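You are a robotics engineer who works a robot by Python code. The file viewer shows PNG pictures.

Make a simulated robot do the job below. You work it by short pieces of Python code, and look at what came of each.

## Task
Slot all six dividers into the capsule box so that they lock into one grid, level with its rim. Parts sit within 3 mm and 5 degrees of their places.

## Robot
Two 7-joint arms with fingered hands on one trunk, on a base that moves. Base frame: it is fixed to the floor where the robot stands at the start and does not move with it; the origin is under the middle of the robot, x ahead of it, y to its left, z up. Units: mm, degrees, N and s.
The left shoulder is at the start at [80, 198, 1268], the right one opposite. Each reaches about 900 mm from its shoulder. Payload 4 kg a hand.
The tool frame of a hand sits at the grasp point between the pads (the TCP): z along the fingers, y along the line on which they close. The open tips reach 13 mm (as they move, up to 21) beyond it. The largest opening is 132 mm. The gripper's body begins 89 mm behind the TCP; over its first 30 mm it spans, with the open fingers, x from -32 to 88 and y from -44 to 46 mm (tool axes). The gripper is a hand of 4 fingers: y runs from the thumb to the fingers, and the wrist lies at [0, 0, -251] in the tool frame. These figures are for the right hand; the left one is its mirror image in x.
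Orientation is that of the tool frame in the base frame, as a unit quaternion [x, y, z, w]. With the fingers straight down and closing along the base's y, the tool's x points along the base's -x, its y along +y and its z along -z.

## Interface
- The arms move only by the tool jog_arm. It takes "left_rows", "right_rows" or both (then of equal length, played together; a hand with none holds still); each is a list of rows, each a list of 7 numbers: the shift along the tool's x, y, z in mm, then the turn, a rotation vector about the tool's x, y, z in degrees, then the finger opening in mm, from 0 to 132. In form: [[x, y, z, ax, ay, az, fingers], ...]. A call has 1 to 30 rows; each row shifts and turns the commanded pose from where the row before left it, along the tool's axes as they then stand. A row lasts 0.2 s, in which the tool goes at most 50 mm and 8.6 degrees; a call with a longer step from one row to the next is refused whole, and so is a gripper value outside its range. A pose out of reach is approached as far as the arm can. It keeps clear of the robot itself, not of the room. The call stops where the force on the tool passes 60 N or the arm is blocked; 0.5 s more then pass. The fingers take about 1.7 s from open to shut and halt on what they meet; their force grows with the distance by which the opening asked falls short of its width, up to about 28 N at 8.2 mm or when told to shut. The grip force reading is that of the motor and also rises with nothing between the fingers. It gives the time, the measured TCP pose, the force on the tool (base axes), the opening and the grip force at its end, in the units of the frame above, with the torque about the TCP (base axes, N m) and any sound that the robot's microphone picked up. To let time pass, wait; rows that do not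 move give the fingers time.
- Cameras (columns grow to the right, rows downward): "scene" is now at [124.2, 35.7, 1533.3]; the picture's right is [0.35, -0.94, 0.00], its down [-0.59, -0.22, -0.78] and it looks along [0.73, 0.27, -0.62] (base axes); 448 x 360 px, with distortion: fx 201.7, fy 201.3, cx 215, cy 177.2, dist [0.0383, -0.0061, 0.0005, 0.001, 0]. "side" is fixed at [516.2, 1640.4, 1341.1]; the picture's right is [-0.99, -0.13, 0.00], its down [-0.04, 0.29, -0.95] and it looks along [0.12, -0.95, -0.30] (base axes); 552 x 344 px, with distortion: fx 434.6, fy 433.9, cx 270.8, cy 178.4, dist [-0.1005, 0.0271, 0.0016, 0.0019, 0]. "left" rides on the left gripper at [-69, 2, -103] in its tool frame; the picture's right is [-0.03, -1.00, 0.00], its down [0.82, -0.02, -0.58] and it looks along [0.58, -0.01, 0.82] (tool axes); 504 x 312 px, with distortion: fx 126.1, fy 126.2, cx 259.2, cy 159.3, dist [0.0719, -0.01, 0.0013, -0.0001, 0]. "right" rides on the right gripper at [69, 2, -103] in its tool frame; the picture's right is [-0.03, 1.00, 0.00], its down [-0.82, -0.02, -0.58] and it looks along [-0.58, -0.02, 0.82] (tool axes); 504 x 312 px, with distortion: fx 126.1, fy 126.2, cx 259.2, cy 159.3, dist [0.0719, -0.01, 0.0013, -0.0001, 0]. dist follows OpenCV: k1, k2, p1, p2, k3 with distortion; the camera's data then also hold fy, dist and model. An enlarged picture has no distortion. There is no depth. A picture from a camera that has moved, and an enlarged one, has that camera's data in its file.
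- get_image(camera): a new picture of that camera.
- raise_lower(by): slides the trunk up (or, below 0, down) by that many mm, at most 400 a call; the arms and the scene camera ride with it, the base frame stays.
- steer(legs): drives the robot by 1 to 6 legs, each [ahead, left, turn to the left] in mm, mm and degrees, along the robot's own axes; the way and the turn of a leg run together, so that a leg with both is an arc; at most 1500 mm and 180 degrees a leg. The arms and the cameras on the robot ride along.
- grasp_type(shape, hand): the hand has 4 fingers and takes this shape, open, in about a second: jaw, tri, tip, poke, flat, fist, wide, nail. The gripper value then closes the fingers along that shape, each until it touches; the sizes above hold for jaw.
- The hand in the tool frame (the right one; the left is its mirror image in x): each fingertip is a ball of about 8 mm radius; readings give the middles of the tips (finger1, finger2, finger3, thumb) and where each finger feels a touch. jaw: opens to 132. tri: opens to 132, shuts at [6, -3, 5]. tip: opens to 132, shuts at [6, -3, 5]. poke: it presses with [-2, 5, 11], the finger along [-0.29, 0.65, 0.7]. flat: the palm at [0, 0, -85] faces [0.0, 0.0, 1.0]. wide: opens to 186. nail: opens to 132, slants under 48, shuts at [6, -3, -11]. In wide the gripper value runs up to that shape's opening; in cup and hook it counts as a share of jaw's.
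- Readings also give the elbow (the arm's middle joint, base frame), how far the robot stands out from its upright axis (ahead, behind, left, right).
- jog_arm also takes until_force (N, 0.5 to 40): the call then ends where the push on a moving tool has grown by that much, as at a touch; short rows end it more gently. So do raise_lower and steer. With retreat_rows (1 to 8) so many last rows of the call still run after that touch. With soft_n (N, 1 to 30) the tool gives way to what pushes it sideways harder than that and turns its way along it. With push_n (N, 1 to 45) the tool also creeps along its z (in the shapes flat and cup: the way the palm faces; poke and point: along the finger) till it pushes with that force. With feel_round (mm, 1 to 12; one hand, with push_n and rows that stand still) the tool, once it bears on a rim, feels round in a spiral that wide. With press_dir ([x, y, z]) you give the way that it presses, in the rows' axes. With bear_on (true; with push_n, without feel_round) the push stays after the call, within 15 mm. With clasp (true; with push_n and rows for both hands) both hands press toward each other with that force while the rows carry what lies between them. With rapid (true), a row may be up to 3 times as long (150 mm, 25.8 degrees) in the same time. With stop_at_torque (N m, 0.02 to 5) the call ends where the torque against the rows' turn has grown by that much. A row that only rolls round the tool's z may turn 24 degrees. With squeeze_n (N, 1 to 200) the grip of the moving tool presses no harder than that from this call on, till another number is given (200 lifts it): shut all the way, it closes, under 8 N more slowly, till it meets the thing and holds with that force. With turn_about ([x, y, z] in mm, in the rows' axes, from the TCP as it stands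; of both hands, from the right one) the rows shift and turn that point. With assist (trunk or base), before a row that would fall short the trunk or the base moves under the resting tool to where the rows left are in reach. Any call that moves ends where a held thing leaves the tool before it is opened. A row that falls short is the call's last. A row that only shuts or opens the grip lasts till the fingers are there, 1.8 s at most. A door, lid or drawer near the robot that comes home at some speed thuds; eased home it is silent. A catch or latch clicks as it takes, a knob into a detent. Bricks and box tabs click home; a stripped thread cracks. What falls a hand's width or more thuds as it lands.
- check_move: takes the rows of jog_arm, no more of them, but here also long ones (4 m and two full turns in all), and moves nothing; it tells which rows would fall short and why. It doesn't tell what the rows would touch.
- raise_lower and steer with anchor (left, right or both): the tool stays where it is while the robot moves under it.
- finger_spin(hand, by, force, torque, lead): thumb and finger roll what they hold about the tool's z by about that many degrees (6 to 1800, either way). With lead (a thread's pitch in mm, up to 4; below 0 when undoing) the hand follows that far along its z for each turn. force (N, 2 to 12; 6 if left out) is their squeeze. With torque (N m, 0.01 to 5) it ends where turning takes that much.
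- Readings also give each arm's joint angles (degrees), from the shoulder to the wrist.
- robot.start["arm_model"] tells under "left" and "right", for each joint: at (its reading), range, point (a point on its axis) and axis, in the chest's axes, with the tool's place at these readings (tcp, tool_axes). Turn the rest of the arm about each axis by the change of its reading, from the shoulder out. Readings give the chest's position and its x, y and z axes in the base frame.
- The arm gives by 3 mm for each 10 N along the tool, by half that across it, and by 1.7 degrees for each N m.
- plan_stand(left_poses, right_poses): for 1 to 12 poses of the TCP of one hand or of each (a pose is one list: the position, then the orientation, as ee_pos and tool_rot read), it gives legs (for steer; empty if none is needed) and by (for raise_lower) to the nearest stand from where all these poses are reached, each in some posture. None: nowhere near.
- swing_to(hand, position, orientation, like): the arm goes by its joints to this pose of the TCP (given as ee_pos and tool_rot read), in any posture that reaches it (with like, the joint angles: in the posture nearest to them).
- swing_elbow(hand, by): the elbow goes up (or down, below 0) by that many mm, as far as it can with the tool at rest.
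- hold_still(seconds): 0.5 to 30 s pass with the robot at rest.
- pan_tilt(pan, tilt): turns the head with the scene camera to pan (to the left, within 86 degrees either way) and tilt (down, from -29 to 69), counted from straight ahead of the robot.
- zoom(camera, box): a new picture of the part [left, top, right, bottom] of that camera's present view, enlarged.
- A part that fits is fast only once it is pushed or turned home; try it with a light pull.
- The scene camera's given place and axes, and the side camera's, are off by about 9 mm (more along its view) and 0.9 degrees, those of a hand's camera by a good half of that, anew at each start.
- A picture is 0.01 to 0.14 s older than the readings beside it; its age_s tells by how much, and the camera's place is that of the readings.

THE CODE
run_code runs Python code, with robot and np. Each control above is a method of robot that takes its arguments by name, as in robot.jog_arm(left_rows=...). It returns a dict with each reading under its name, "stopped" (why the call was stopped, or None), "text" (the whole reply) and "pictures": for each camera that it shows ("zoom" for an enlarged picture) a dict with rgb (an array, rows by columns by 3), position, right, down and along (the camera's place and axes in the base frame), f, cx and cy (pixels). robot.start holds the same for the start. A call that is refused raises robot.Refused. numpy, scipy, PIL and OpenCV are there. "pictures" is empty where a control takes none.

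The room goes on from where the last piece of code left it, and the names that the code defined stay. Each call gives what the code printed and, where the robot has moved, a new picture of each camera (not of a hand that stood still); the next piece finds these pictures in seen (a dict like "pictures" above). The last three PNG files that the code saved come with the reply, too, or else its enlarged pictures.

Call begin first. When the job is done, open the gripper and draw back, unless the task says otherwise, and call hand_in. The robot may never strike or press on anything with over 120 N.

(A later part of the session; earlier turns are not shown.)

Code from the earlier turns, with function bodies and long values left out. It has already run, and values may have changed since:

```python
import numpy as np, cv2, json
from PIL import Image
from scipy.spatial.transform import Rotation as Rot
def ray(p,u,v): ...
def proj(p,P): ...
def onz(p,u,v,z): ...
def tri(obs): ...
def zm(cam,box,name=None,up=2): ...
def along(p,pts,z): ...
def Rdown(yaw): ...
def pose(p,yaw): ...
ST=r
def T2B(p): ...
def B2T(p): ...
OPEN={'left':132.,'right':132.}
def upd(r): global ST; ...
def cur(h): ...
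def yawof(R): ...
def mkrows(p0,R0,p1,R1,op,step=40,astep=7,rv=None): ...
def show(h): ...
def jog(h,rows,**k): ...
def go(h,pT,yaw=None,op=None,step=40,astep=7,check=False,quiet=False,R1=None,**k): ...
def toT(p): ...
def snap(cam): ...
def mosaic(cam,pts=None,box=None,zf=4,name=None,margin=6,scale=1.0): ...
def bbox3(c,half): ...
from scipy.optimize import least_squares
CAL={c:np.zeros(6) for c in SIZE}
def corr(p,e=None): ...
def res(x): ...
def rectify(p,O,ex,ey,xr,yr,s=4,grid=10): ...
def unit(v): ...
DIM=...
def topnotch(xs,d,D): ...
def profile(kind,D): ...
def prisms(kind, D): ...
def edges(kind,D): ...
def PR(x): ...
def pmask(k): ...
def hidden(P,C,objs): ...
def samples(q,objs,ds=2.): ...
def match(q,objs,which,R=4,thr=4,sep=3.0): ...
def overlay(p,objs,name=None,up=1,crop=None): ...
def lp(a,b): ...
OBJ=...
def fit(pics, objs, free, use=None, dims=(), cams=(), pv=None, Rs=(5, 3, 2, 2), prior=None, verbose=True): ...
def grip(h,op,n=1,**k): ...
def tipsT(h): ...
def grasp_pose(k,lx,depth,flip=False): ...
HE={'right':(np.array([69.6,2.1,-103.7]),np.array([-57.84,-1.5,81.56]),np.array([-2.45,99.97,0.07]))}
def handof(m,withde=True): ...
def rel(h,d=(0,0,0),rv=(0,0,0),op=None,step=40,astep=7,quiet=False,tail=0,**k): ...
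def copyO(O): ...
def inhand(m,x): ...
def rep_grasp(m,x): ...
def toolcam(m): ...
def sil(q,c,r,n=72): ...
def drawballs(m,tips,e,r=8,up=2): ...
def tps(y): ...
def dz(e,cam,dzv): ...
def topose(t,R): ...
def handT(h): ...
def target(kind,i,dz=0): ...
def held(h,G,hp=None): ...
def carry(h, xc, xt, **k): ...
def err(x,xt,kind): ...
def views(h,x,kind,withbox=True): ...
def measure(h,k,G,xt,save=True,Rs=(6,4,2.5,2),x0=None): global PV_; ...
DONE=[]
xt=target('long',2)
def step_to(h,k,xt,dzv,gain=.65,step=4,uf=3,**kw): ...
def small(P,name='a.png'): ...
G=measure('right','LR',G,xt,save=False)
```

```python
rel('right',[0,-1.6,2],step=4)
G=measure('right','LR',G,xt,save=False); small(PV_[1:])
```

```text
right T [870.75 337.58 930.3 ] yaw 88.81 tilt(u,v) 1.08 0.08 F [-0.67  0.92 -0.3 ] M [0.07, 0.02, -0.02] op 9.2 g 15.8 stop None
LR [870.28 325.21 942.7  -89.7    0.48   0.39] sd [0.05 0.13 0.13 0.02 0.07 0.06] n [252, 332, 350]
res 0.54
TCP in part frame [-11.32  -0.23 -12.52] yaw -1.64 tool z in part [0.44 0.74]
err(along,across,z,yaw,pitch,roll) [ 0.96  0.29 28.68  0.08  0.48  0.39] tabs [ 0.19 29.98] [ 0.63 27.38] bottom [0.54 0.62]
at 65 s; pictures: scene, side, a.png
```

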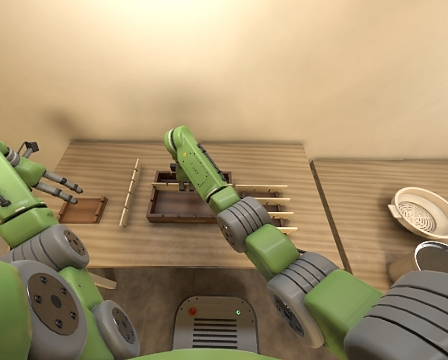

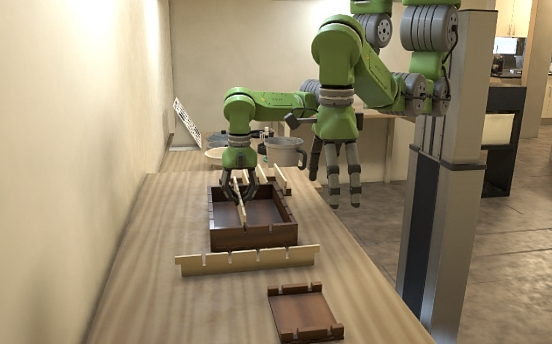

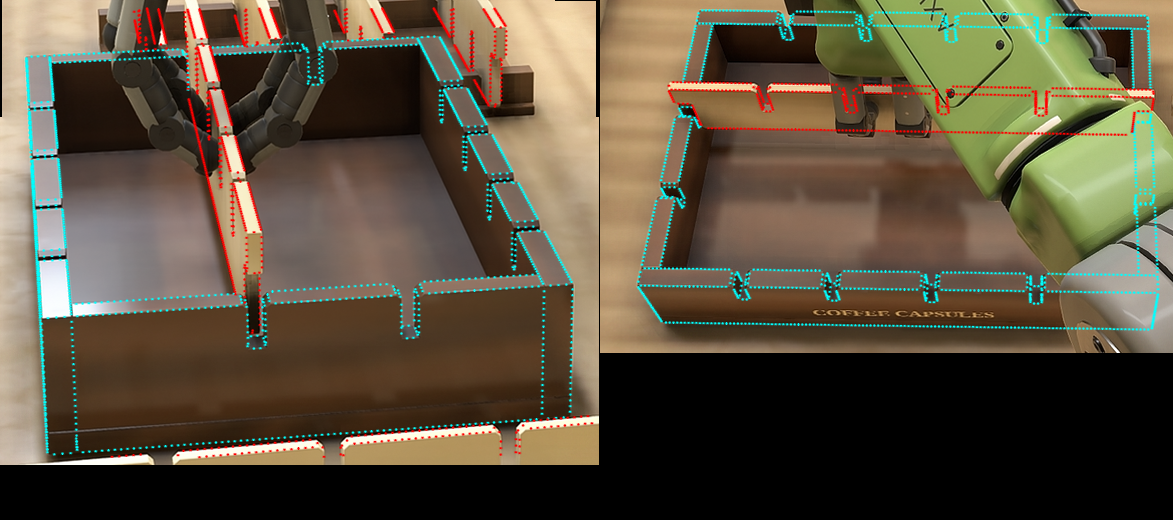

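```python
rel('right',[-0.3,0,-16],step=2,until_force=3)
G=measure('right','LR',G,xt,save=False); small(PV_[1:])
```

```text
right T [870.6  336.37 923.2 ] yaw 88.81 tilt(u,v) 1.08 0.08 F [ 0.45  2.26 -0.7 ] M [0.07, 0.04, -0.02] op 9.1 g 16.0 stop stopped in row 6 (right hand): the force on the tool changed by as much as was asked; the commanded pose now lies on the row's line, as far along as the tool got
LR [870.28 325.15 935.76 -89.64   0.79   0.41] sd [0.05 0.13 0.13 0.02 0.07 0.06] n [252, 321, 357]
res 0.55
TCP in part frame [-11.21  -0.22 -12.49] yaw -1.72 tool z in part [0.74 0.72]
err(along,across,z,yaw,pitch,roll) [ 1.02  0.29 21.74  0.14  0.79  0.41] tabs [ 0.05 23.88] [ 0.79 19.61] bottom [0.34 0.65]
at 66 s; pictures: scene, right, side, a.png
```

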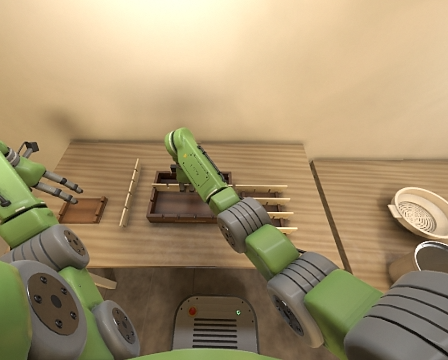

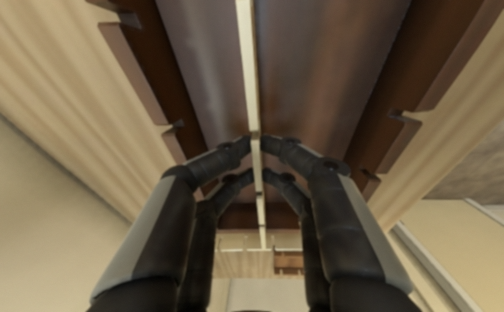

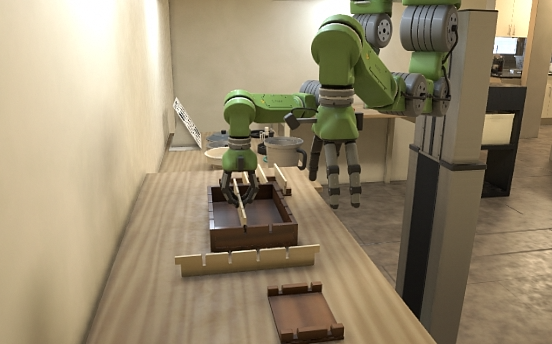

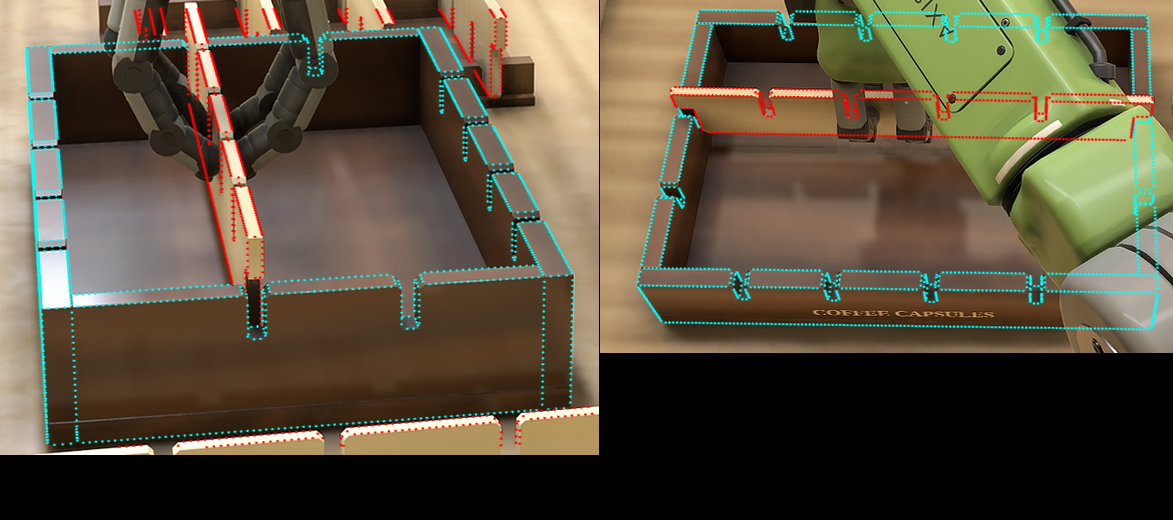

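```python
rel('right',[-0.3,1.0,0],tail=2)
print(B2T(ST['right_mean force']) if 'right_mean force' in ST else None)
rel('right',[0,0,-12],step=2,until_force=4.5)
G=measure('right','LR',G,xt,save=False); small(PV_[1:])
```

```text
right T [869.37 337.15 922.9 ] yaw 88.81 tilt(u,v) 1.08 0.08 F [-0.58  0.17 -1.  ] M [0.08, 0.03, 0.03] op 9.1 g 16.3 stop None
[ 0.33  0.75 -1.13]
right T [869.34 338.1  911.2 ] yaw 88.65 tilt(u,v) 1.15 -0.01 F [ 1.03 -0.4  -0.7 ] M [-0.0, 0.02, -0.02] op 9.2 g 15.9 stop None
LR [869.62 325.76 924.29 -89.73  -0.08  -0.02] sd [0.05 0.14 0.14 0.02 0.08 0.06] n [260, 303, 340]
res 0.56
TCP in part frame [-11.26  -0.29 -12.59] yaw -1.68 tool z in part [0.01 1.1 ]
err(along,across,z,yaw,pitch,roll) [ 0.41 -0.36 10.27  0.05 -0.08 -0.02] tabs [-0.5  10.05] [-0.24 10.48] bottom [ 0.47 -0.38]
at 69 s; pictures: scene, right, side, a.png
```

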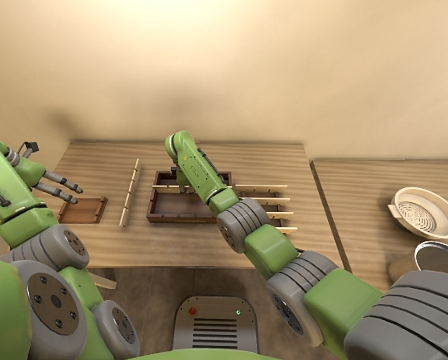

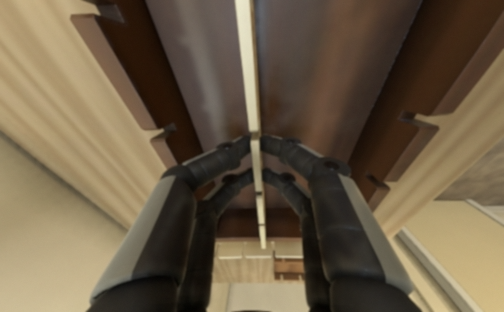

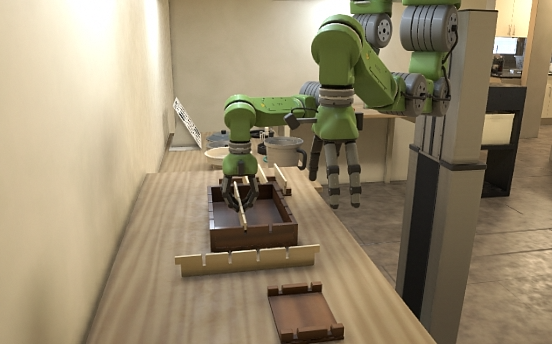

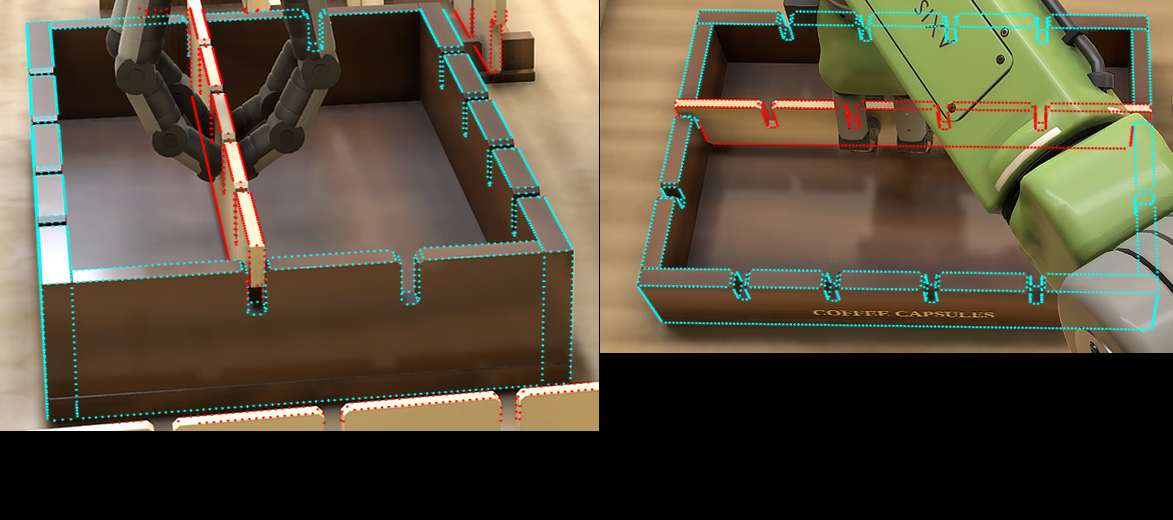

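```python
rel('right',[0,0.2,-13],step=2,until_force=4.5)
G=measure('right','LR',G,xt,save=False); small(PV_[1:])
```

```text
right T [869.81 337.96 899.6 ] yaw 88.81 tilt(u,v) 1.17 0.15 F [-1.64  0.79  3.  ] M [0.01, -0.01, -0.01] op 9.2 g 15.4 stop None
LR [870.44 325.94 913.71 -89.78   0.05   0.03] sd [0.05 0.14 0.14 0.03 0.08 0.07] n [261, 279, 334]
res 0.54
TCP in part frame [-11.23  -0.23 -12.75] yaw -1.57 tool z in part [0.1  1.17]
err(along,across,z,yaw,pitch,roll) [ 0.23  0.45 -0.31 -0.    0.05  0.03] tabs [ 0.46 -0.16] [ 0.45 -0.45] bottom [0.19 0.47]
at 70 s; pictures: scene, right, side, a.png
```

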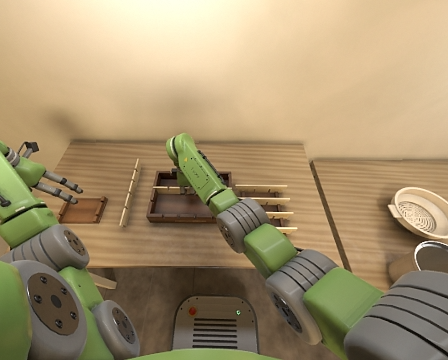

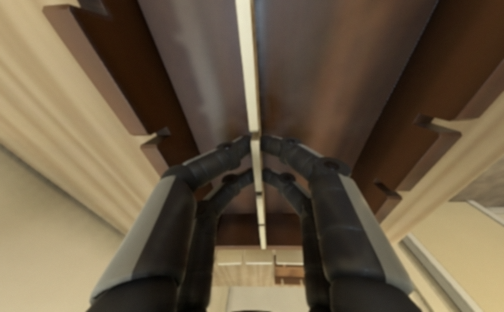

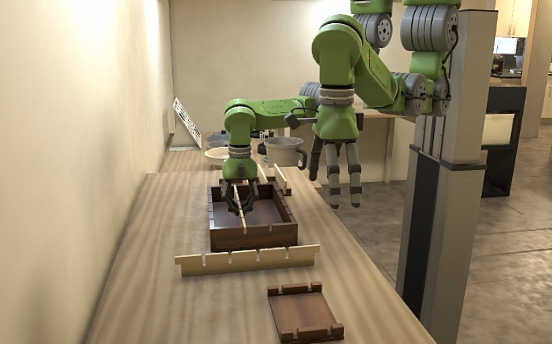

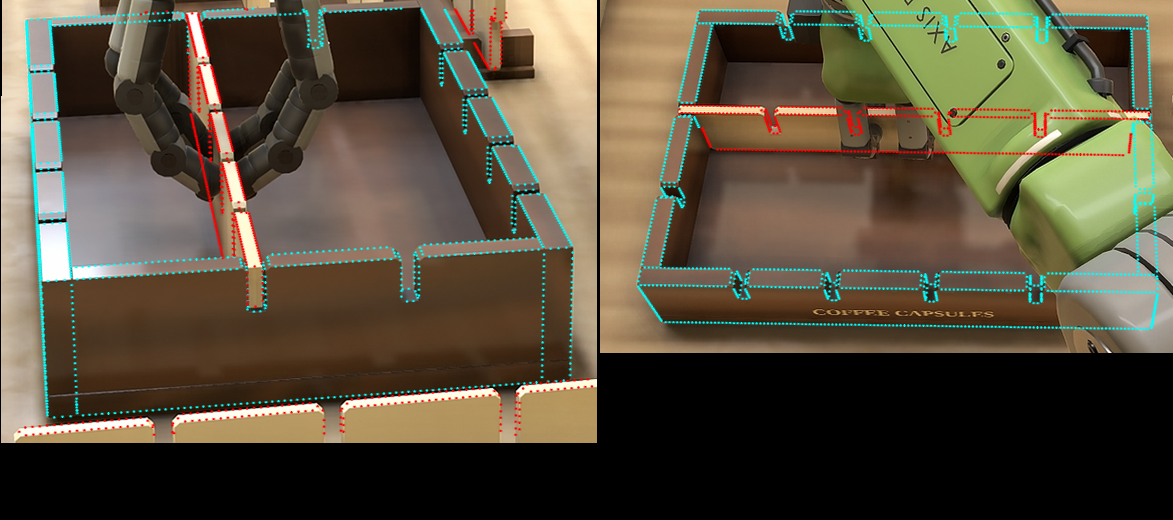

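```python
def release(h,op=24,up=60):
    OPEN[h]=float(op)
    jog(h,[[0,0,0,0,0,0,float(o)] for o in (3,6,9,13,18,op,op)]); show(h)
    rel(h,[0,0,25],step=6,until_force=5,quiet=True); 
    if ST['stopped']: show(h); return
    rel(h,[0,0,up-25],step=25)
release('right',up=100); DONE.append('LR')
go('right',[780,-20,1040],90)
show('left')
go('left',[800,600,1070],-90,check=True)
go('left',[800,600,1070],-90,op=40)
L1=mosaic('left',box=[40,0,470,220],zf=3,name='a.png')
print(ST['left_joint angles'])
```

```text
right T [870.37 336.65 899.3 ] yaw 88.81 tilt(u,v) 1.15 -0.01 F [-0.92  0.06  0.1 ] M [0.01, -0.02, 0.0] op 23.3 g 0.1 stop None
right T [871.68 337.2  997.4 ] yaw 88.65 tilt(u,v) 1.24 0.05 F [-0.63 -0.02  0.1 ] M [0.03, 0.0, -0.05] op 23.3 g 0.0 stop None
right T [ 780.24  -22.18 1039.9 ] yaw 90.12 tilt(u,v) -0.05 0.25 F [-1.08  0.21 -0.1 ] M [0.0, 0.01, 0.03] op 23.4 g 0.1 stop None
left T [ 729.49  717.81 1087.  ] yaw -0.09 tilt(u,v) -0.13 -0.10 F [-0.16 -0.89  0.8 ] M [0.03, 0.02, 0.01] op 132.0 g 0.1 stop None
every row is in reach
left fingertips at the last pose, as now bent (base frame): [[675.0, 802.0, 1066.0], [664.0, 837.0, 1066.0], [522.0, 795.0, 1066.0], [532.0, 761.0, 1066.0]]
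left T [ 800.34  599.88 1069.5 ] yaw -89.88 tilt(u,v) -0.11 0.34 F [-0.5  -0.27 -0.6 ] M [-0.03, 0.01, 0.01] op 38.5 g 0.0 stop None
[24.5, -10.1, 90.0, 38.6, 75.0, -165.1, 50.7]
at 81 s; pictures: scene, right, left, side, a.png
```

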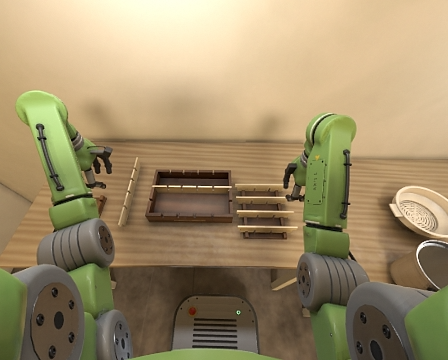

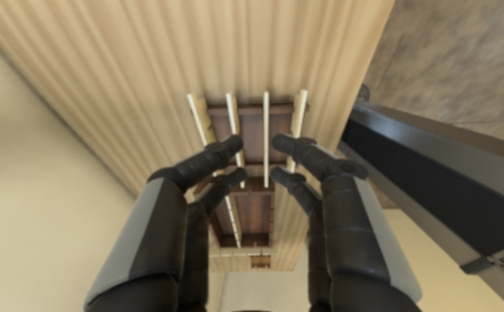

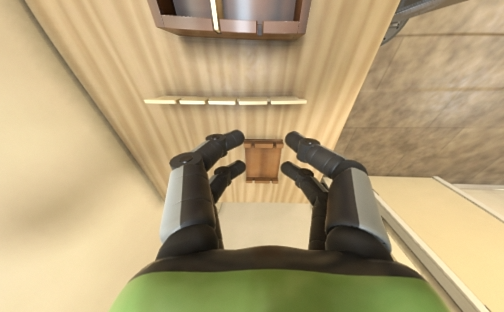

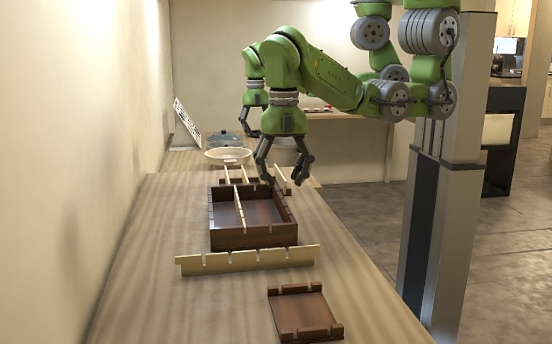

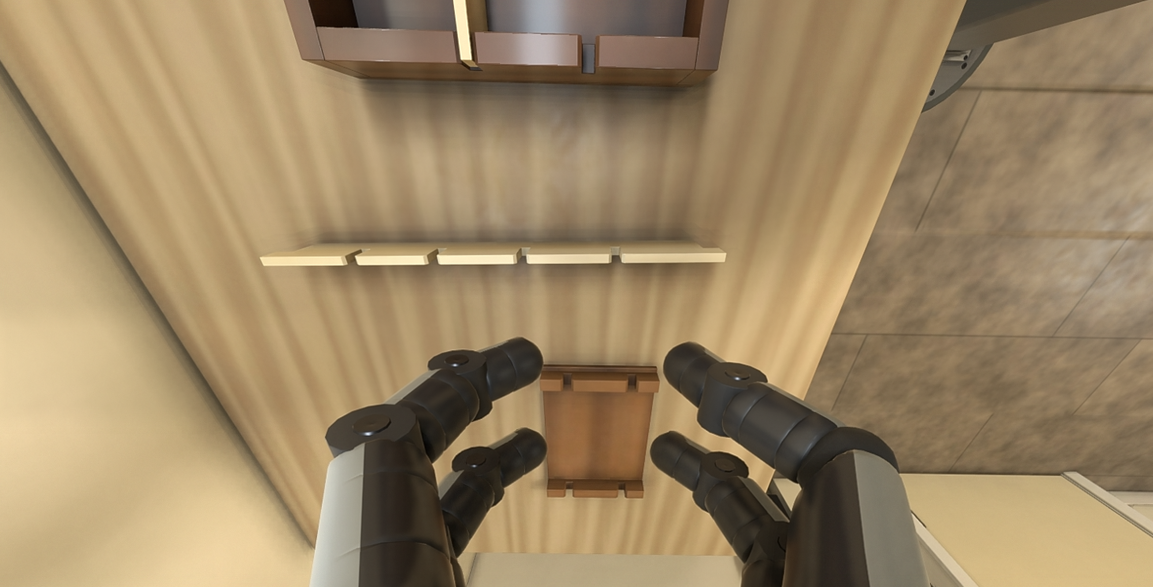

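```python
OPEN['left']=40.
print(ST['left_fingertips'])
go('left',[850,380,1060],-90)
L2=mosaic('left',box=[40,0,470,220],zf=3)
go('left',[790,480,1060],-178)
L3=mosaic('left',box=[40,0,470,220],zf=3)
print(ST['left_joint angles'],ST['left_fingertips'])
overlay(L1,OBJ,'a.png');overlay(L2,OBJ,'b.png');overlay(L3,OBJ,'c.png');
```

```text
[[-18.2, 27.9, 6.1], [18.2, 28.0, 6.5], [17.9, -28.6, 6.5], [-17.8, -27.8, 5.1]]
left T [ 846.52  376.23 1057.  ] yaw -90.13 tilt(u,v) 0.11 -0.34 F [ 0.48  0.59 -0.3 ] M [-0.0, 0.02, 0.02] op 38.5 g 0.1 stop None
left T [ 807.58  455.76 1062.  ] yaw -154.61 tilt(u,v) 0.34 0.03 F [0.68 0.53 0.  ] M [-0.02, 0.03, 0.0] op 38.5 g 0.0 stop None
[5.1, -20.7, 95.5, 43.9, 75.4, -165.0, 5.8] [[-18.2, 27.9, 6.1], [18.2, 28.0, 6.5], [17.9, -28.6, 6.5], [-17.8, -27.8, 5.1]]
at 86 s; pictures: scene, left, side, a.png, b.png, c.png
```

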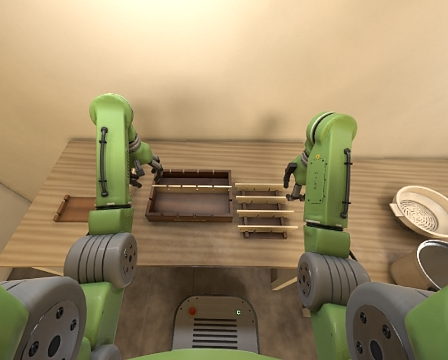

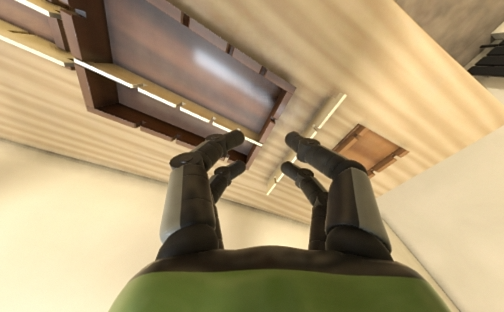

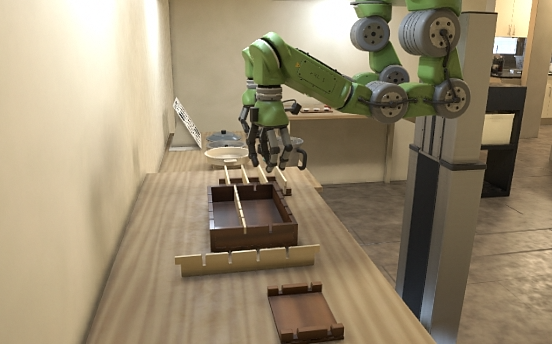

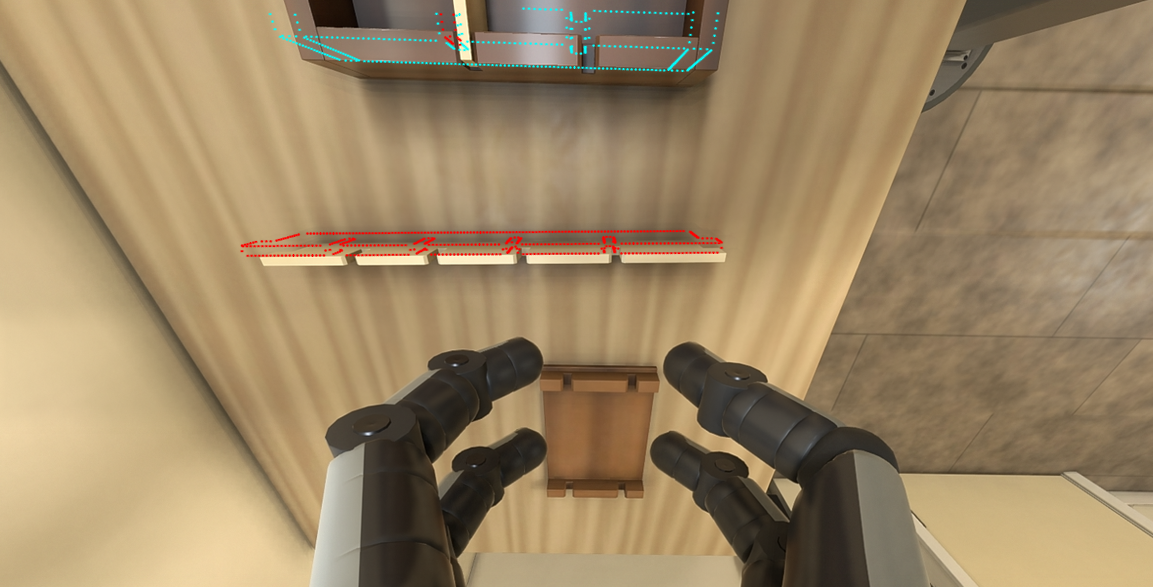

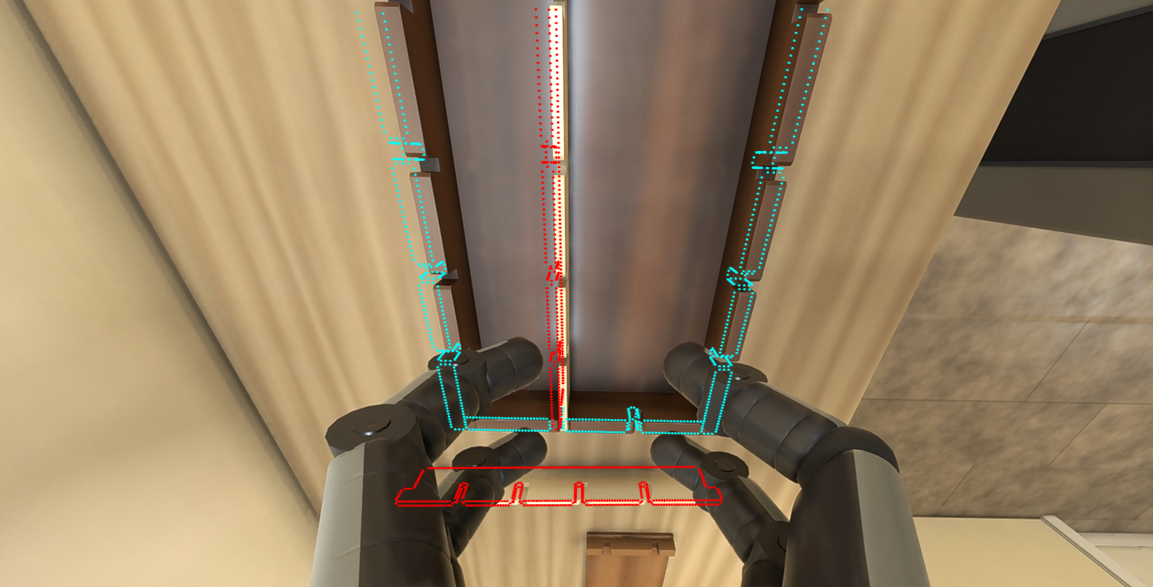

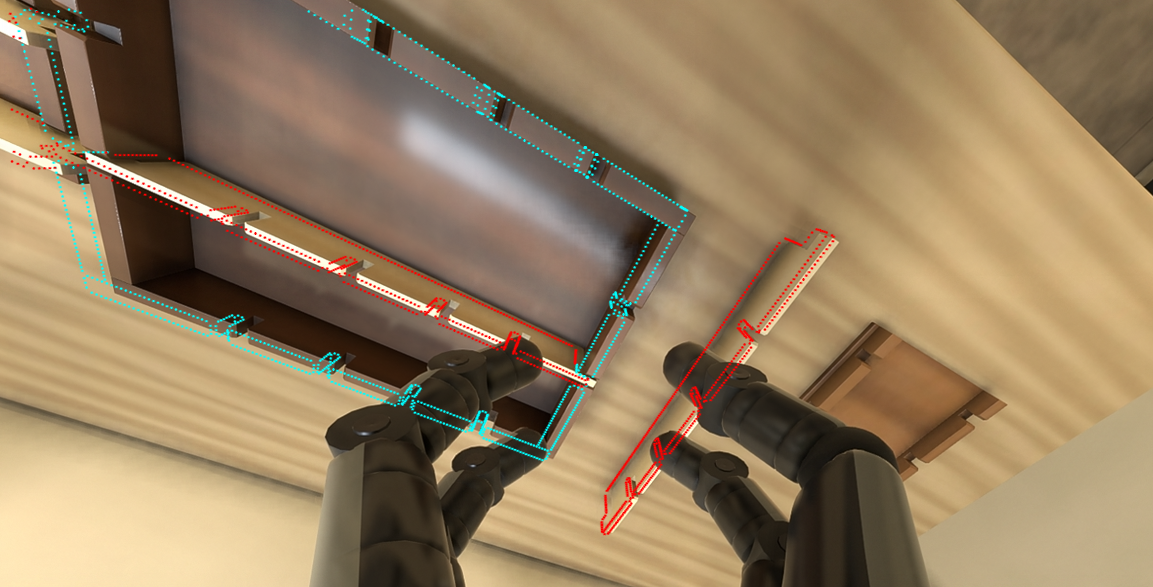

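```python
print([l for l in ST['text'].split('\n') if ':' not in l or 'short' in l or 'reach' in l], [k for k in ST.keys()])
def opt(k,l): t,R=PR(OBJ[k][1]); return t+R@np.array(l,float)
W2,L2_=DIM['W']/2,DIM['L']/2
ob=[(L1,opt('box',[W2,L2_,0]),(303,59)),(L1,opt('box',[-W2,L2_,0]),(718,70)),(L1,opt('LL',[-159.9,0,0]),(261,262)),(L1,opt('LL',[159.9,0,0]),(727,257)),
(L3,opt('box',[-W2,L2_,0]),(696,216)),(L3,opt('box',[W2,-L2_,0]),(114,292)),(L3,opt('LL',[159.9,0,0]),(836,240))]
s=least_squares(lambda e:np.r_[np.concatenate([proj(corr(p,e),P)[0]-uv for p,P,uv in ob]),e/[5,5,5,.5,.5,.5]],np.zeros(6))
print(s.x,s.fun); CAL['left']=s.x.copy()
fit([L1,L2,L3],OBJ,{'LL':[0,1,3]},use=['box','LL','LR'],cams=['left'],pv=(.5,.12),Rs=(6,4,2))
print(CAL['left'],[p['de'] for p in(L1,L2,L3)])
for v in (L1,L2,L3):
    p,R=v['hand']; print(R.inv().apply(v['position']-p),R.inv().apply(v['along'])*100,R.inv().apply(v['right'])*100)
print(HE['left'])
a=drawballs(L1,[[18,28,6],[-18,28,6],[18,-28,6],[-18,-28,6]],CAL['left'],r=7.5,up=3)[950:1550,1350:2250]
Image.fromarray(a).save('a.png')
```

```text
['left hand out of reach, approached as far as the arm can: row 10 (row 10: joint 3, 6 at its end (1 is at the shoulder); short by 6.0 mm and 3.0 degrees)'] ['stopped', 'text', 't', 'left_ee_pos', 'left_tool_rot', 'left_wrist_force', 'left_moment', 'left_opening', 'left_gripper_force', 'left_shape', 'left_fingertips', 'left_joint angles', 'left_elbow', 'left hand out of reach, approached as far as the arm can', 'right_ee_pos', 'right_tool_rot', 'right_wrist_force', 'right_moment', 'right_opening', 'right_gripper_force', 'right_shape', 'right_fingertips', 'right_joint angles', 'right_elbow', "left joints allow a turn about the tool's z of", 'trunk travel left (down, up)', 'robot x, y, heading', 'stands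 out', 'chest position', 'chest axes', 'head pan, tilt', 'pictures']
[-4.11  3.38 -4.98  1.2  -0.41 -0.13] [ 1.26 -2.95  0.01 -3.23  1.51 -3.08 -0.18 -1.62 -1.65  3.84  0.07  5.31
 -1.23  3.02 -0.82  0.68 -1.    2.4  -0.82 -0.26]
LL [ 871.13  584.02  900.82 -178.16    0.      0.  ] sd [0.14 0.09 0.04] n [530, 327, 408]
res 0.52
[-4.84 -0.69 -7.77  0.1  -0.19 -0.08] [array([ 0.26, -0.86,  0.28,  0.2 ,  0.  ,  0.12]), array([ 0.25, -0.66, -0.79, -0.09,  0.03, -0.04]), array([-0.56,  1.51,  0.43, -0.11, -0.04, -0.09])]
[ -68.3     1.27 -105.11] [57.76 -1.27 81.62] [ -2.41 -99.97   0.14]
[ -68.17    2.28 -104.19] [57.81 -1.44 81.58] [ -2.6  -99.97   0.09]
[ -70.33    1.35 -102.69] [57.6  -1.27 81.74] [ -2.47 -99.97   0.19]
(array([ -69.6,    2.1, -103.7]), array([57.84, -1.5 , 81.56]), array([ -2.45, -99.97,  -0.07]))
at 86 s; pictures: a.png
```

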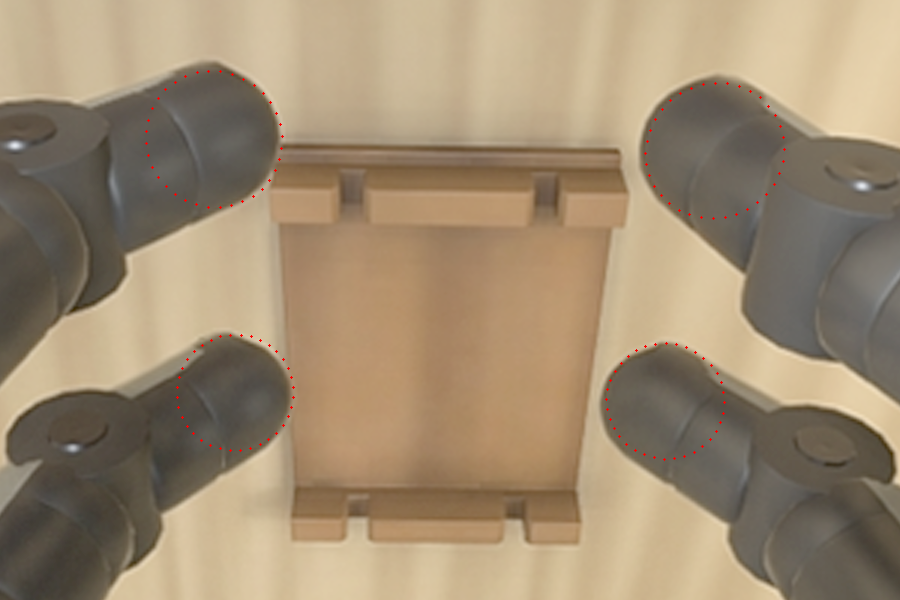

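```python
_show=show
def show(h):
    _show(h)
    for l in ST['text'].split('\n'):
        if 'out of reach' in l or 'sound' in l.lower() or 'heard' in l.lower(): print('  !!',l)
def gpose(k,lx,depth): t,R=PR(OBJ[k][1]); return t+R@[lx,0,-depth]
P=gpose('LL',-11,12); print(P)
go('left',P+[0,0,120],-178.2,check=True)
go('left',P+[0,0,120],-178.2,op=32)
go('left',P,-178.2,check=True)
go('left',P+[0,0,40],-178.2,step=20)
print(ST['left_joint angles'])
def look_grasp(h,k,name='a.png',fr=[0,1,2,3]):
    m=mosaic(h,box=[140,0,380,230],zf=3.5)
    O=copyO(OBJ); fit([m],O,{k:fr},use=[k],Rs=(10,6,3,2)); overlay(m,O,name); loc,dy=rep_grasp(m,O[k][1])
    return m,O,loc,dy
m,O2,loc,dy=look_grasp('left','LL')
```

```text
[882.13 584.38 888.82]
every row is in reach
left fingertips at the last pose, as now bent (base frame): [[674.0, 775.0, 1004.0], [709.0, 786.0, 1003.0], [691.0, 839.0, 1003.0], [657.0, 828.0, 1004.0]]
left T [ 880.93  584.03 1009.7 ] yaw -177.88 tilt(u,v) -0.01 -0.11 F [-0.36 -0.52  0.3 ] M [-0.02, -0.01, 0.0] op 30.9 g 0.0 stop None
every row is in reach
left fingertips at the last pose, as now bent (base frame): [[674.0, 779.0, 883.0], [708.0, 790.0, 883.0], [693.0, 836.0, 883.0], [659.0, 825.0, 884.0]]
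left T [882.3  583.73 927.9 ] yaw -177.88 tilt(u,v) -0.01 -0.11 F [-0.24 -0.45 -0.6 ] M [-0.0, 0.02, 0.0] op 30.8 g 0.1 stop None
[19.1, 10.4, 50.3, 42.2, 46.6, -129.2, -60.5]
LL [ 869.84  584.99  900.74 -178.18    0.      0.  ] sd [0.15 0.04 0.36 0.03] n [272]
res 0.35
TCP in part frame [-12.36   0.75  26.65] yaw 0.24 tool z in part [0.16 0.28]
at 89 s; pictures: scene, left, side, a.png
```

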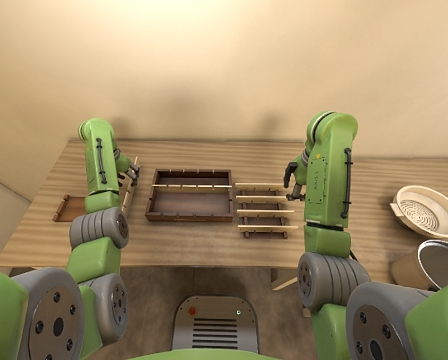

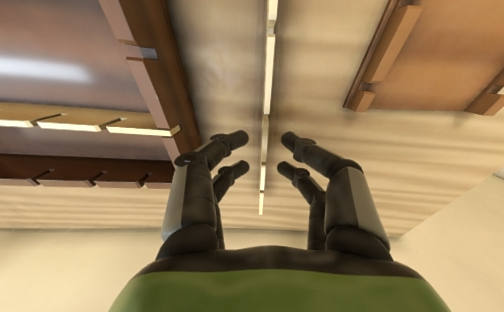

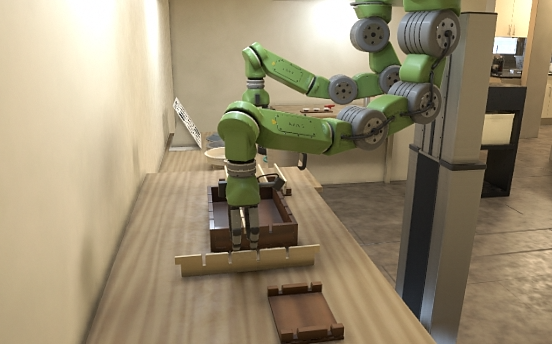

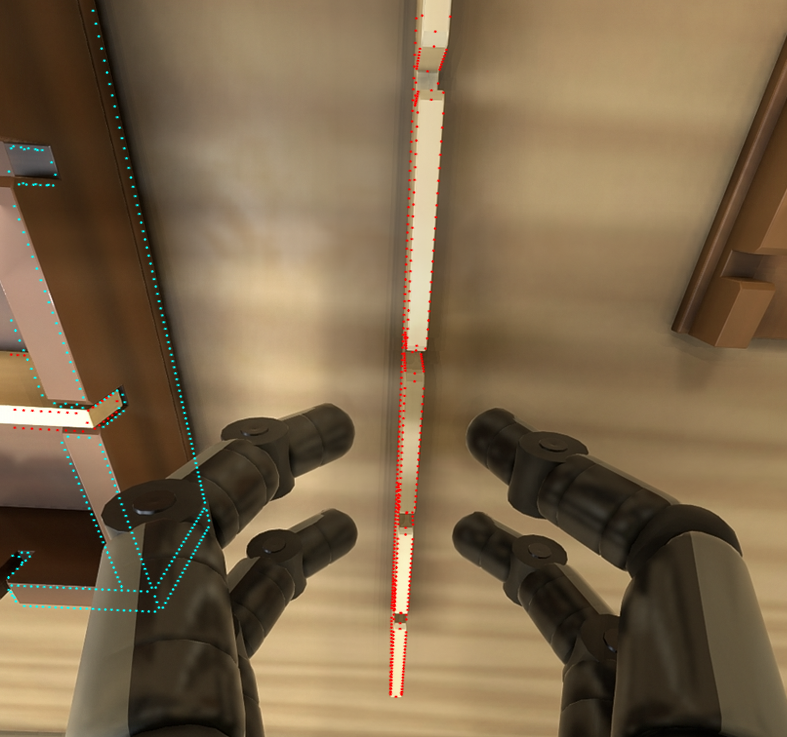

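```python
def descend_grasp(h,k,O,loc,dy,lx,depth):
    t,R=PR(O[k][1]); d=R@(np.array([lx,0,-depth])-loc)
    rel(h,d,[0,0,-dy*.6],step=10,until_force=4)
    return look_grasp(h,k)
def close(h,sq=16):
    OPEN[h]=0.
    jog(h,[[0,0,0,0,0,0,float(o)] for o in (22,16,12,8,4,0,0,0)],squeeze_n=sq); show(h)
    print(ST[h+'_fingertips'],ST.get(h+'_touch'))
m,O2,loc,dy=descend_grasp('left','LL',O2,loc,dy,-11,12)
if abs(loc[1])<1.2 and not ST['stopped']:
    close('left')
    m,O2,loc,dy=look_grasp('left','LL',fr=[0,1,2,3])
    G=inhand(m,O2['LL'][1])
    rel('left',[0,0,15],step=5)
```

```text
left T [880.37 587.11 890.  ] yaw -178.58 tilt(u,v) -0.13 -0.10 F [-0.51  0.04 -0.5 ] M [-0.02, -0.03, -0.01] op 30.8 g 0.1 stop None
LL [ 871.08  585.77  899.87 -178.14    0.      0.  ] sd [0.13 0.05 0.25 0.04] n [151]
res 0.47
TCP in part frame [-10.93  -1.57 -10.55] yaw -0.26 tool z in part [0.31 0.18]
at 92 s; pictures: scene, left, side, a.png
```

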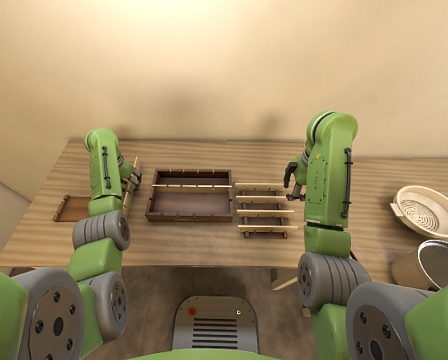

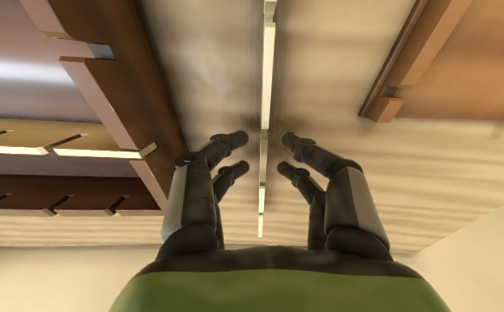

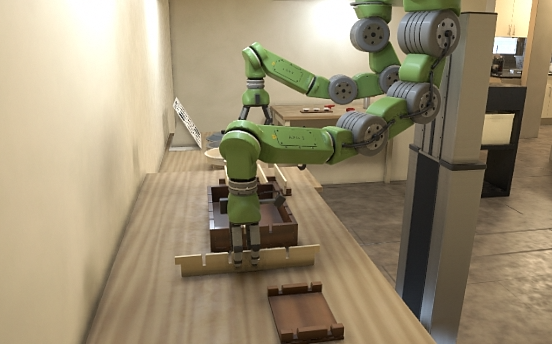

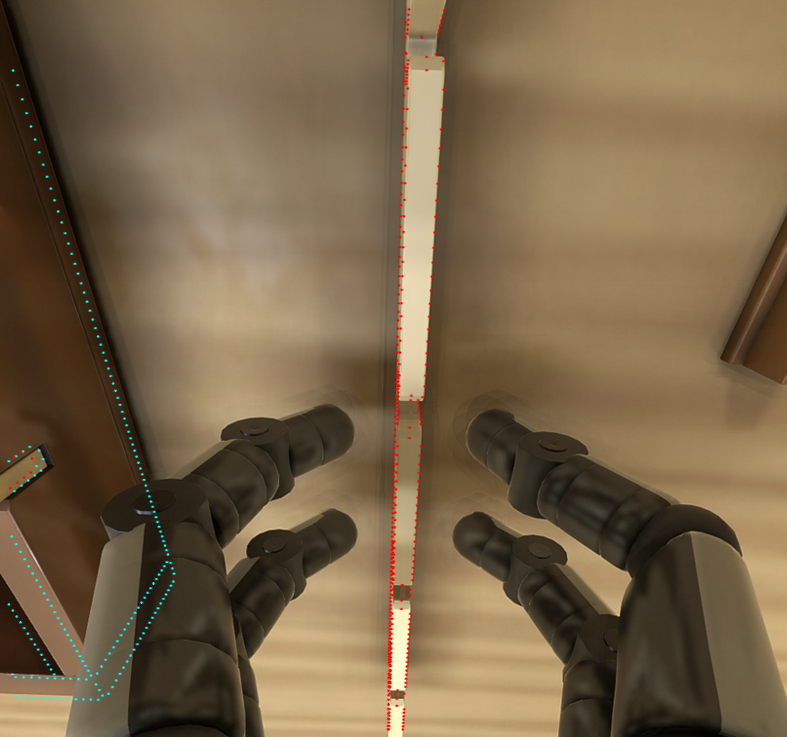

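```python
rel('left',[0,-1.2,-1])
m,O2,loc,dy=look_grasp('left','LL')
if abs(loc[1])<1.2 and not ST['stopped']:
    close('left')
    rel('left',[0,0,15],step=5)
    OBJ['LL'][1][2]+=15
    m,O2,loc,dy=look_grasp('left','LL',fr=[0,1,2,3])
    G=inhand(m,O2['LL'][1])
```

```text
left T [882.37 585.06 891.1 ] yaw -178.58 tilt(u,v) -0.14 -0.21 F [ 0.22  0.77 -0.2 ] M [0.01, -0.01, -0.01] op 30.8 g 0.1 stop None
LL [ 870.8   585.45  899.94 -178.19    0.      0.  ] sd [0.12 0.03 0.24 0.03] n [265]
res 0.43
TCP in part frame [-12.03   0.78 -10.55] yaw -0.28 tool z in part [0.25 0.32]
left T [882.4  585.16 891.1 ] yaw -178.58 tilt(u,v) -0.14 -0.21 F [-0.22 -0.04  0.2 ] M [0.01, -0.0, 0.02] op 12.9 g 16.0 stop None
[[-18.2, 6.2, 2.1], [17.8, 7.9, 3.0], [18.6, -7.9, 3.1], [-17.5, -10.0, 2.8]] [[-18.6, 1.3, 2.2], [18.8, 3.3, 3.0], [18.0, -3.1, 1.4], [-19.1, -5.1, 3.5]]
left T [881.5  583.86 904.9 ] yaw -178.58 tilt(u,v) -0.01 -0.11 F [ 0.75 -0.64 -1.  ] M [-0.01, 0.0, -0.01] op 12.9 g 16.0 stop None
LL [ 870.68  583.25  915.21 -178.55    0.      0.  ] sd [0.46 0.14 0.51 0.11] n [81]
res 0.89
TCP in part frame [-11.69  -1.59 -11.01] yaw 0.06 tool z in part [0.24 0.23]
at 96 s; pictures: scene, left, side, a.png
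```

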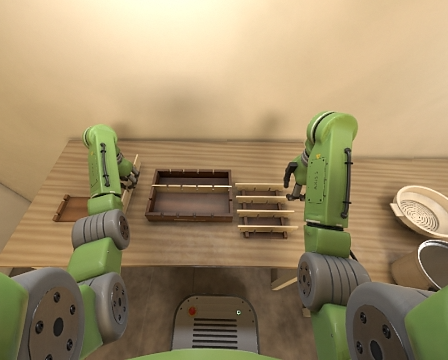

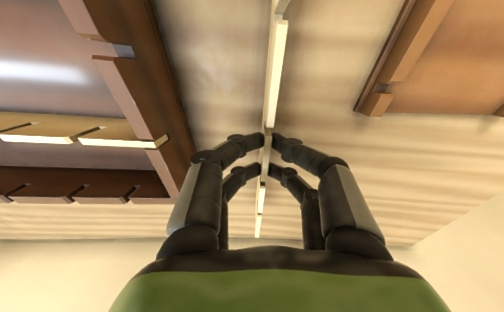

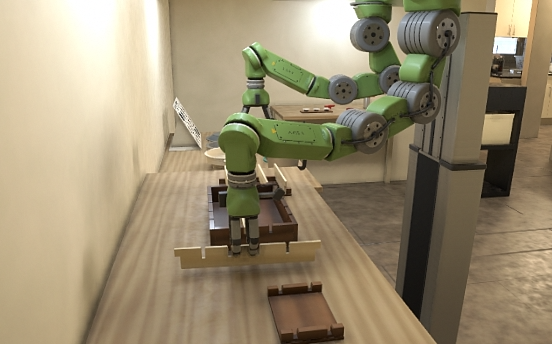

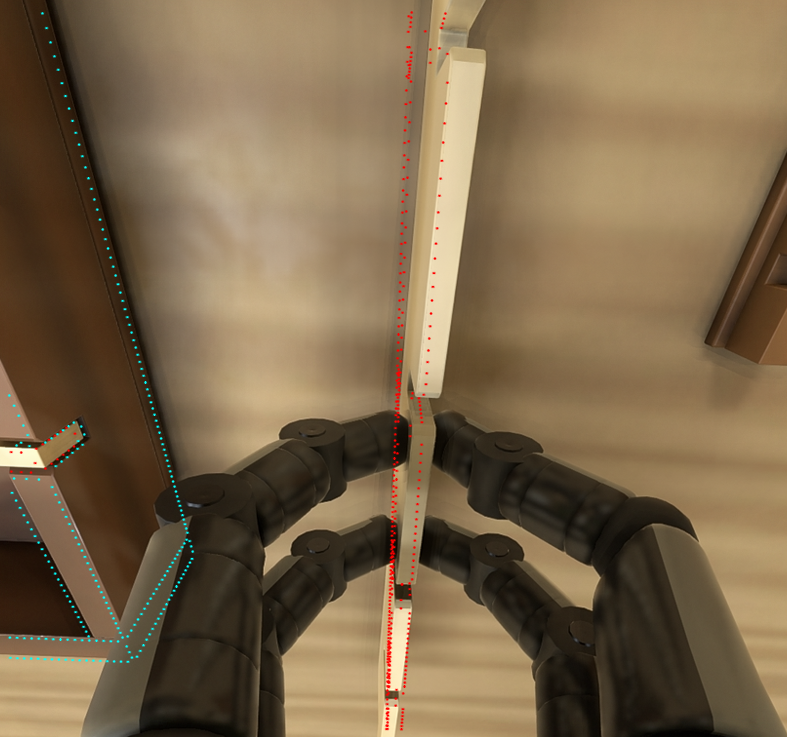

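```python
def coarse(m,O,k,ys=np.arange(-4,4.1,.7),yaws=np.arange(-6,6.1,.4),lx=None):
    # search across-shift and yaw about the TCP on the top-face long edges
    q=corr(m,CAL[m['cam']]+m.get('de',0)); g=cv2.GaussianBlur(q['rgb'].astype(np.float32).mean(2),(0,0),1.5)
    kind,x=O[k]; l=155 if kind=='long' else 102; xs=np.arange(-l,l,3.)
    if kind=='long': xs=xs[np.min(np.abs(xs[:,None]-np.array([DIM['a%d'%i] for i in(1,2,3,4)])),1)>7]
    t,R=PR(x); ph,_=handof(m); x0=(R.T@(ph-t))[0]; best=[]
    for y in ys:
        for a in yaws:
            Ra=R@Rot.from_euler('z',a,degrees=True).as_matrix(); ta=t+R@[x0,y,0]-Ra@[x0,0,0]; v=[]
            for off in(-4,-2,2,4):
                uv=proj(q,np.c_[xs,np.full(len(xs),off),0*xs]@Ra.T+ta).astype(np.float32)
                ok=(uv[:,1]>0)&(uv[:,1]<g.shape[0])
                v.append(cv2.remap(g,uv[None,:,0],uv[None,:,1],cv2.INTER_LINEAR,borderMode=cv2.BORDER_REPLICATE)[0]*ok)
            best.append((np.mean(np.minimum(v[1]-v[0],40)+np.minimum(v[2]-v[3],40)),y,a,topose(ta,Ra)))
    b=max(best,key=lambda z:z[0]); print('coarse',np.array(b[:3])); O[k]=(kind,b[3])
O2=copyO(OBJ); O2['LL'][1][:3]=[870.7,583.5,915]
coarse(m,O2,'LL')
fit([m],O2,{'LL':[0,1,2,3,5]},use=['LL'],Rs=(6,4,3,2)); overlay(m,O2,'a.png'); rep_grasp(m,O2['LL'][1]); G=inhand(m,O2['LL'][1])
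```

```text
coarse [47.08 -1.9  -2.8 ]
LL [870.33 585.94 915.34 179.03   0.     1.94] sd [0.11 0.04 0.26 0.03 0.08] n [336]
res 0.47
TCP in part frame [-12.     0.22 -11.15] yaw 2.49 tool z in part [ 0.23 -1.7 ]
at 96 s; pictures: a.png
```

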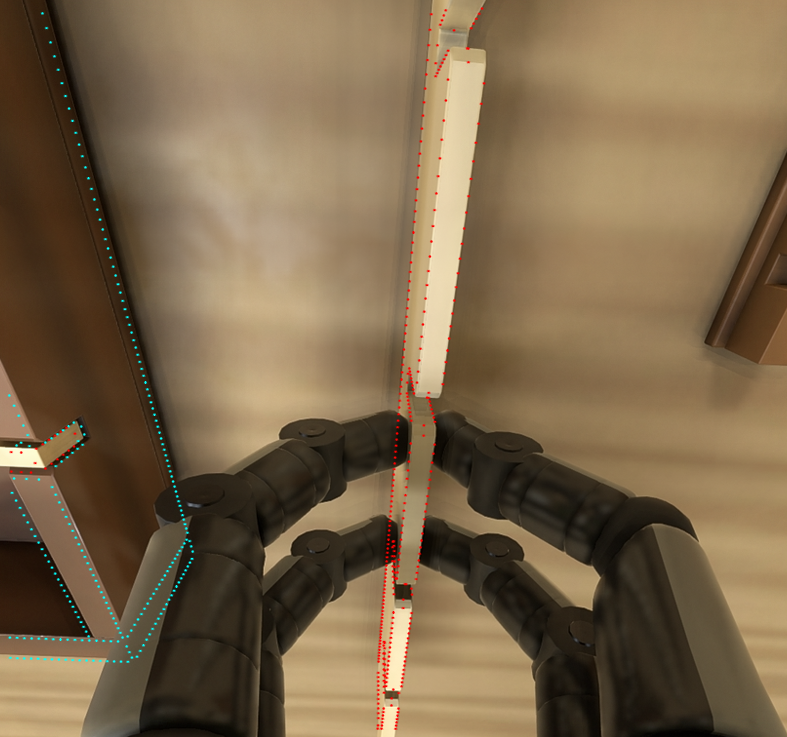

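```python
def carry_check(h,xc,xt,step=25,astep=5):
    p,R=handT(h); tc,Rc=PR(xc); tt,Rt=PR(xt); dR=Rt@Rc.T; p0,R0=cur(h)
    rows=mkrows(p0,R0,p0+T2B(tt+dR@(p-tc)-p),None,OPEN[h],step,astep,rv=T2B(Rot.from_matrix(dR).as_rotvec()))
    t=robot.check_move(**{h+'_rows':rows[:30]})['text'].split('\n')[0]; print(len(rows),t); return t.startswith('every row')
rel('left',[0,0,80],step=20)
xt=target('long',1)
if carry_check('left',held('left',G),target('long',1,80)):
    carry('left',held('left',G),target('long',1,80),step=25,astep=5)
    carry('left',held('left',G),target('long',1,58),step=10)
    print(ST['left_joint angles'])
    G=measure('left','LL',G,xt,save=False); small(PV_)
```

```text
left T [880.44 581.67 984.2 ] yaw -178.58 tilt(u,v) -0.01 -0.11 F [ 0.57 -0.9  -0.9 ] M [-0.02, -0.03, -0.01] op 12.9 g 15.5 stop None
19 every row is in reach
left T [808.23 337.94 981.7 ] yaw -87.18 tilt(u,v) -1.94 -0.51 F [-0.24 -0.45 -0.6 ] M [0.02, -0.02, 0.01] op 12.8 g 16.0 stop None
left T [807.78 339.22 960.8 ] yaw -87.24 tilt(u,v) -1.63 0.03 F [0.07 0.6  0.  ] M [-0.02, -0.02, 0.0] op 12.8 g 15.8 stop None
[-11.5, -19.7, 86.2, 39.3, 51.8, -136.8, 66.0]
LL [809.13 327.   972.2  -89.62   0.62   0.2 ] sd [0.05 0.09 0.1  0.02 0.06 0.06] n [347, 383, 357]
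res 0.55
TCP in part frame [-12.03   0.2  -11.22] yaw 2.40 tool z in part [ 0.4  -1.76]
err(along,across,z,yaw,pitch,roll) [-1.07  0.91 58.18  0.16  0.62  0.2 ] tabs [ 0.55 59.86] [ 1.4 56.5] bottom [-1.6   1.08]
at 103 s; pictures: scene, left, side, a.png
```

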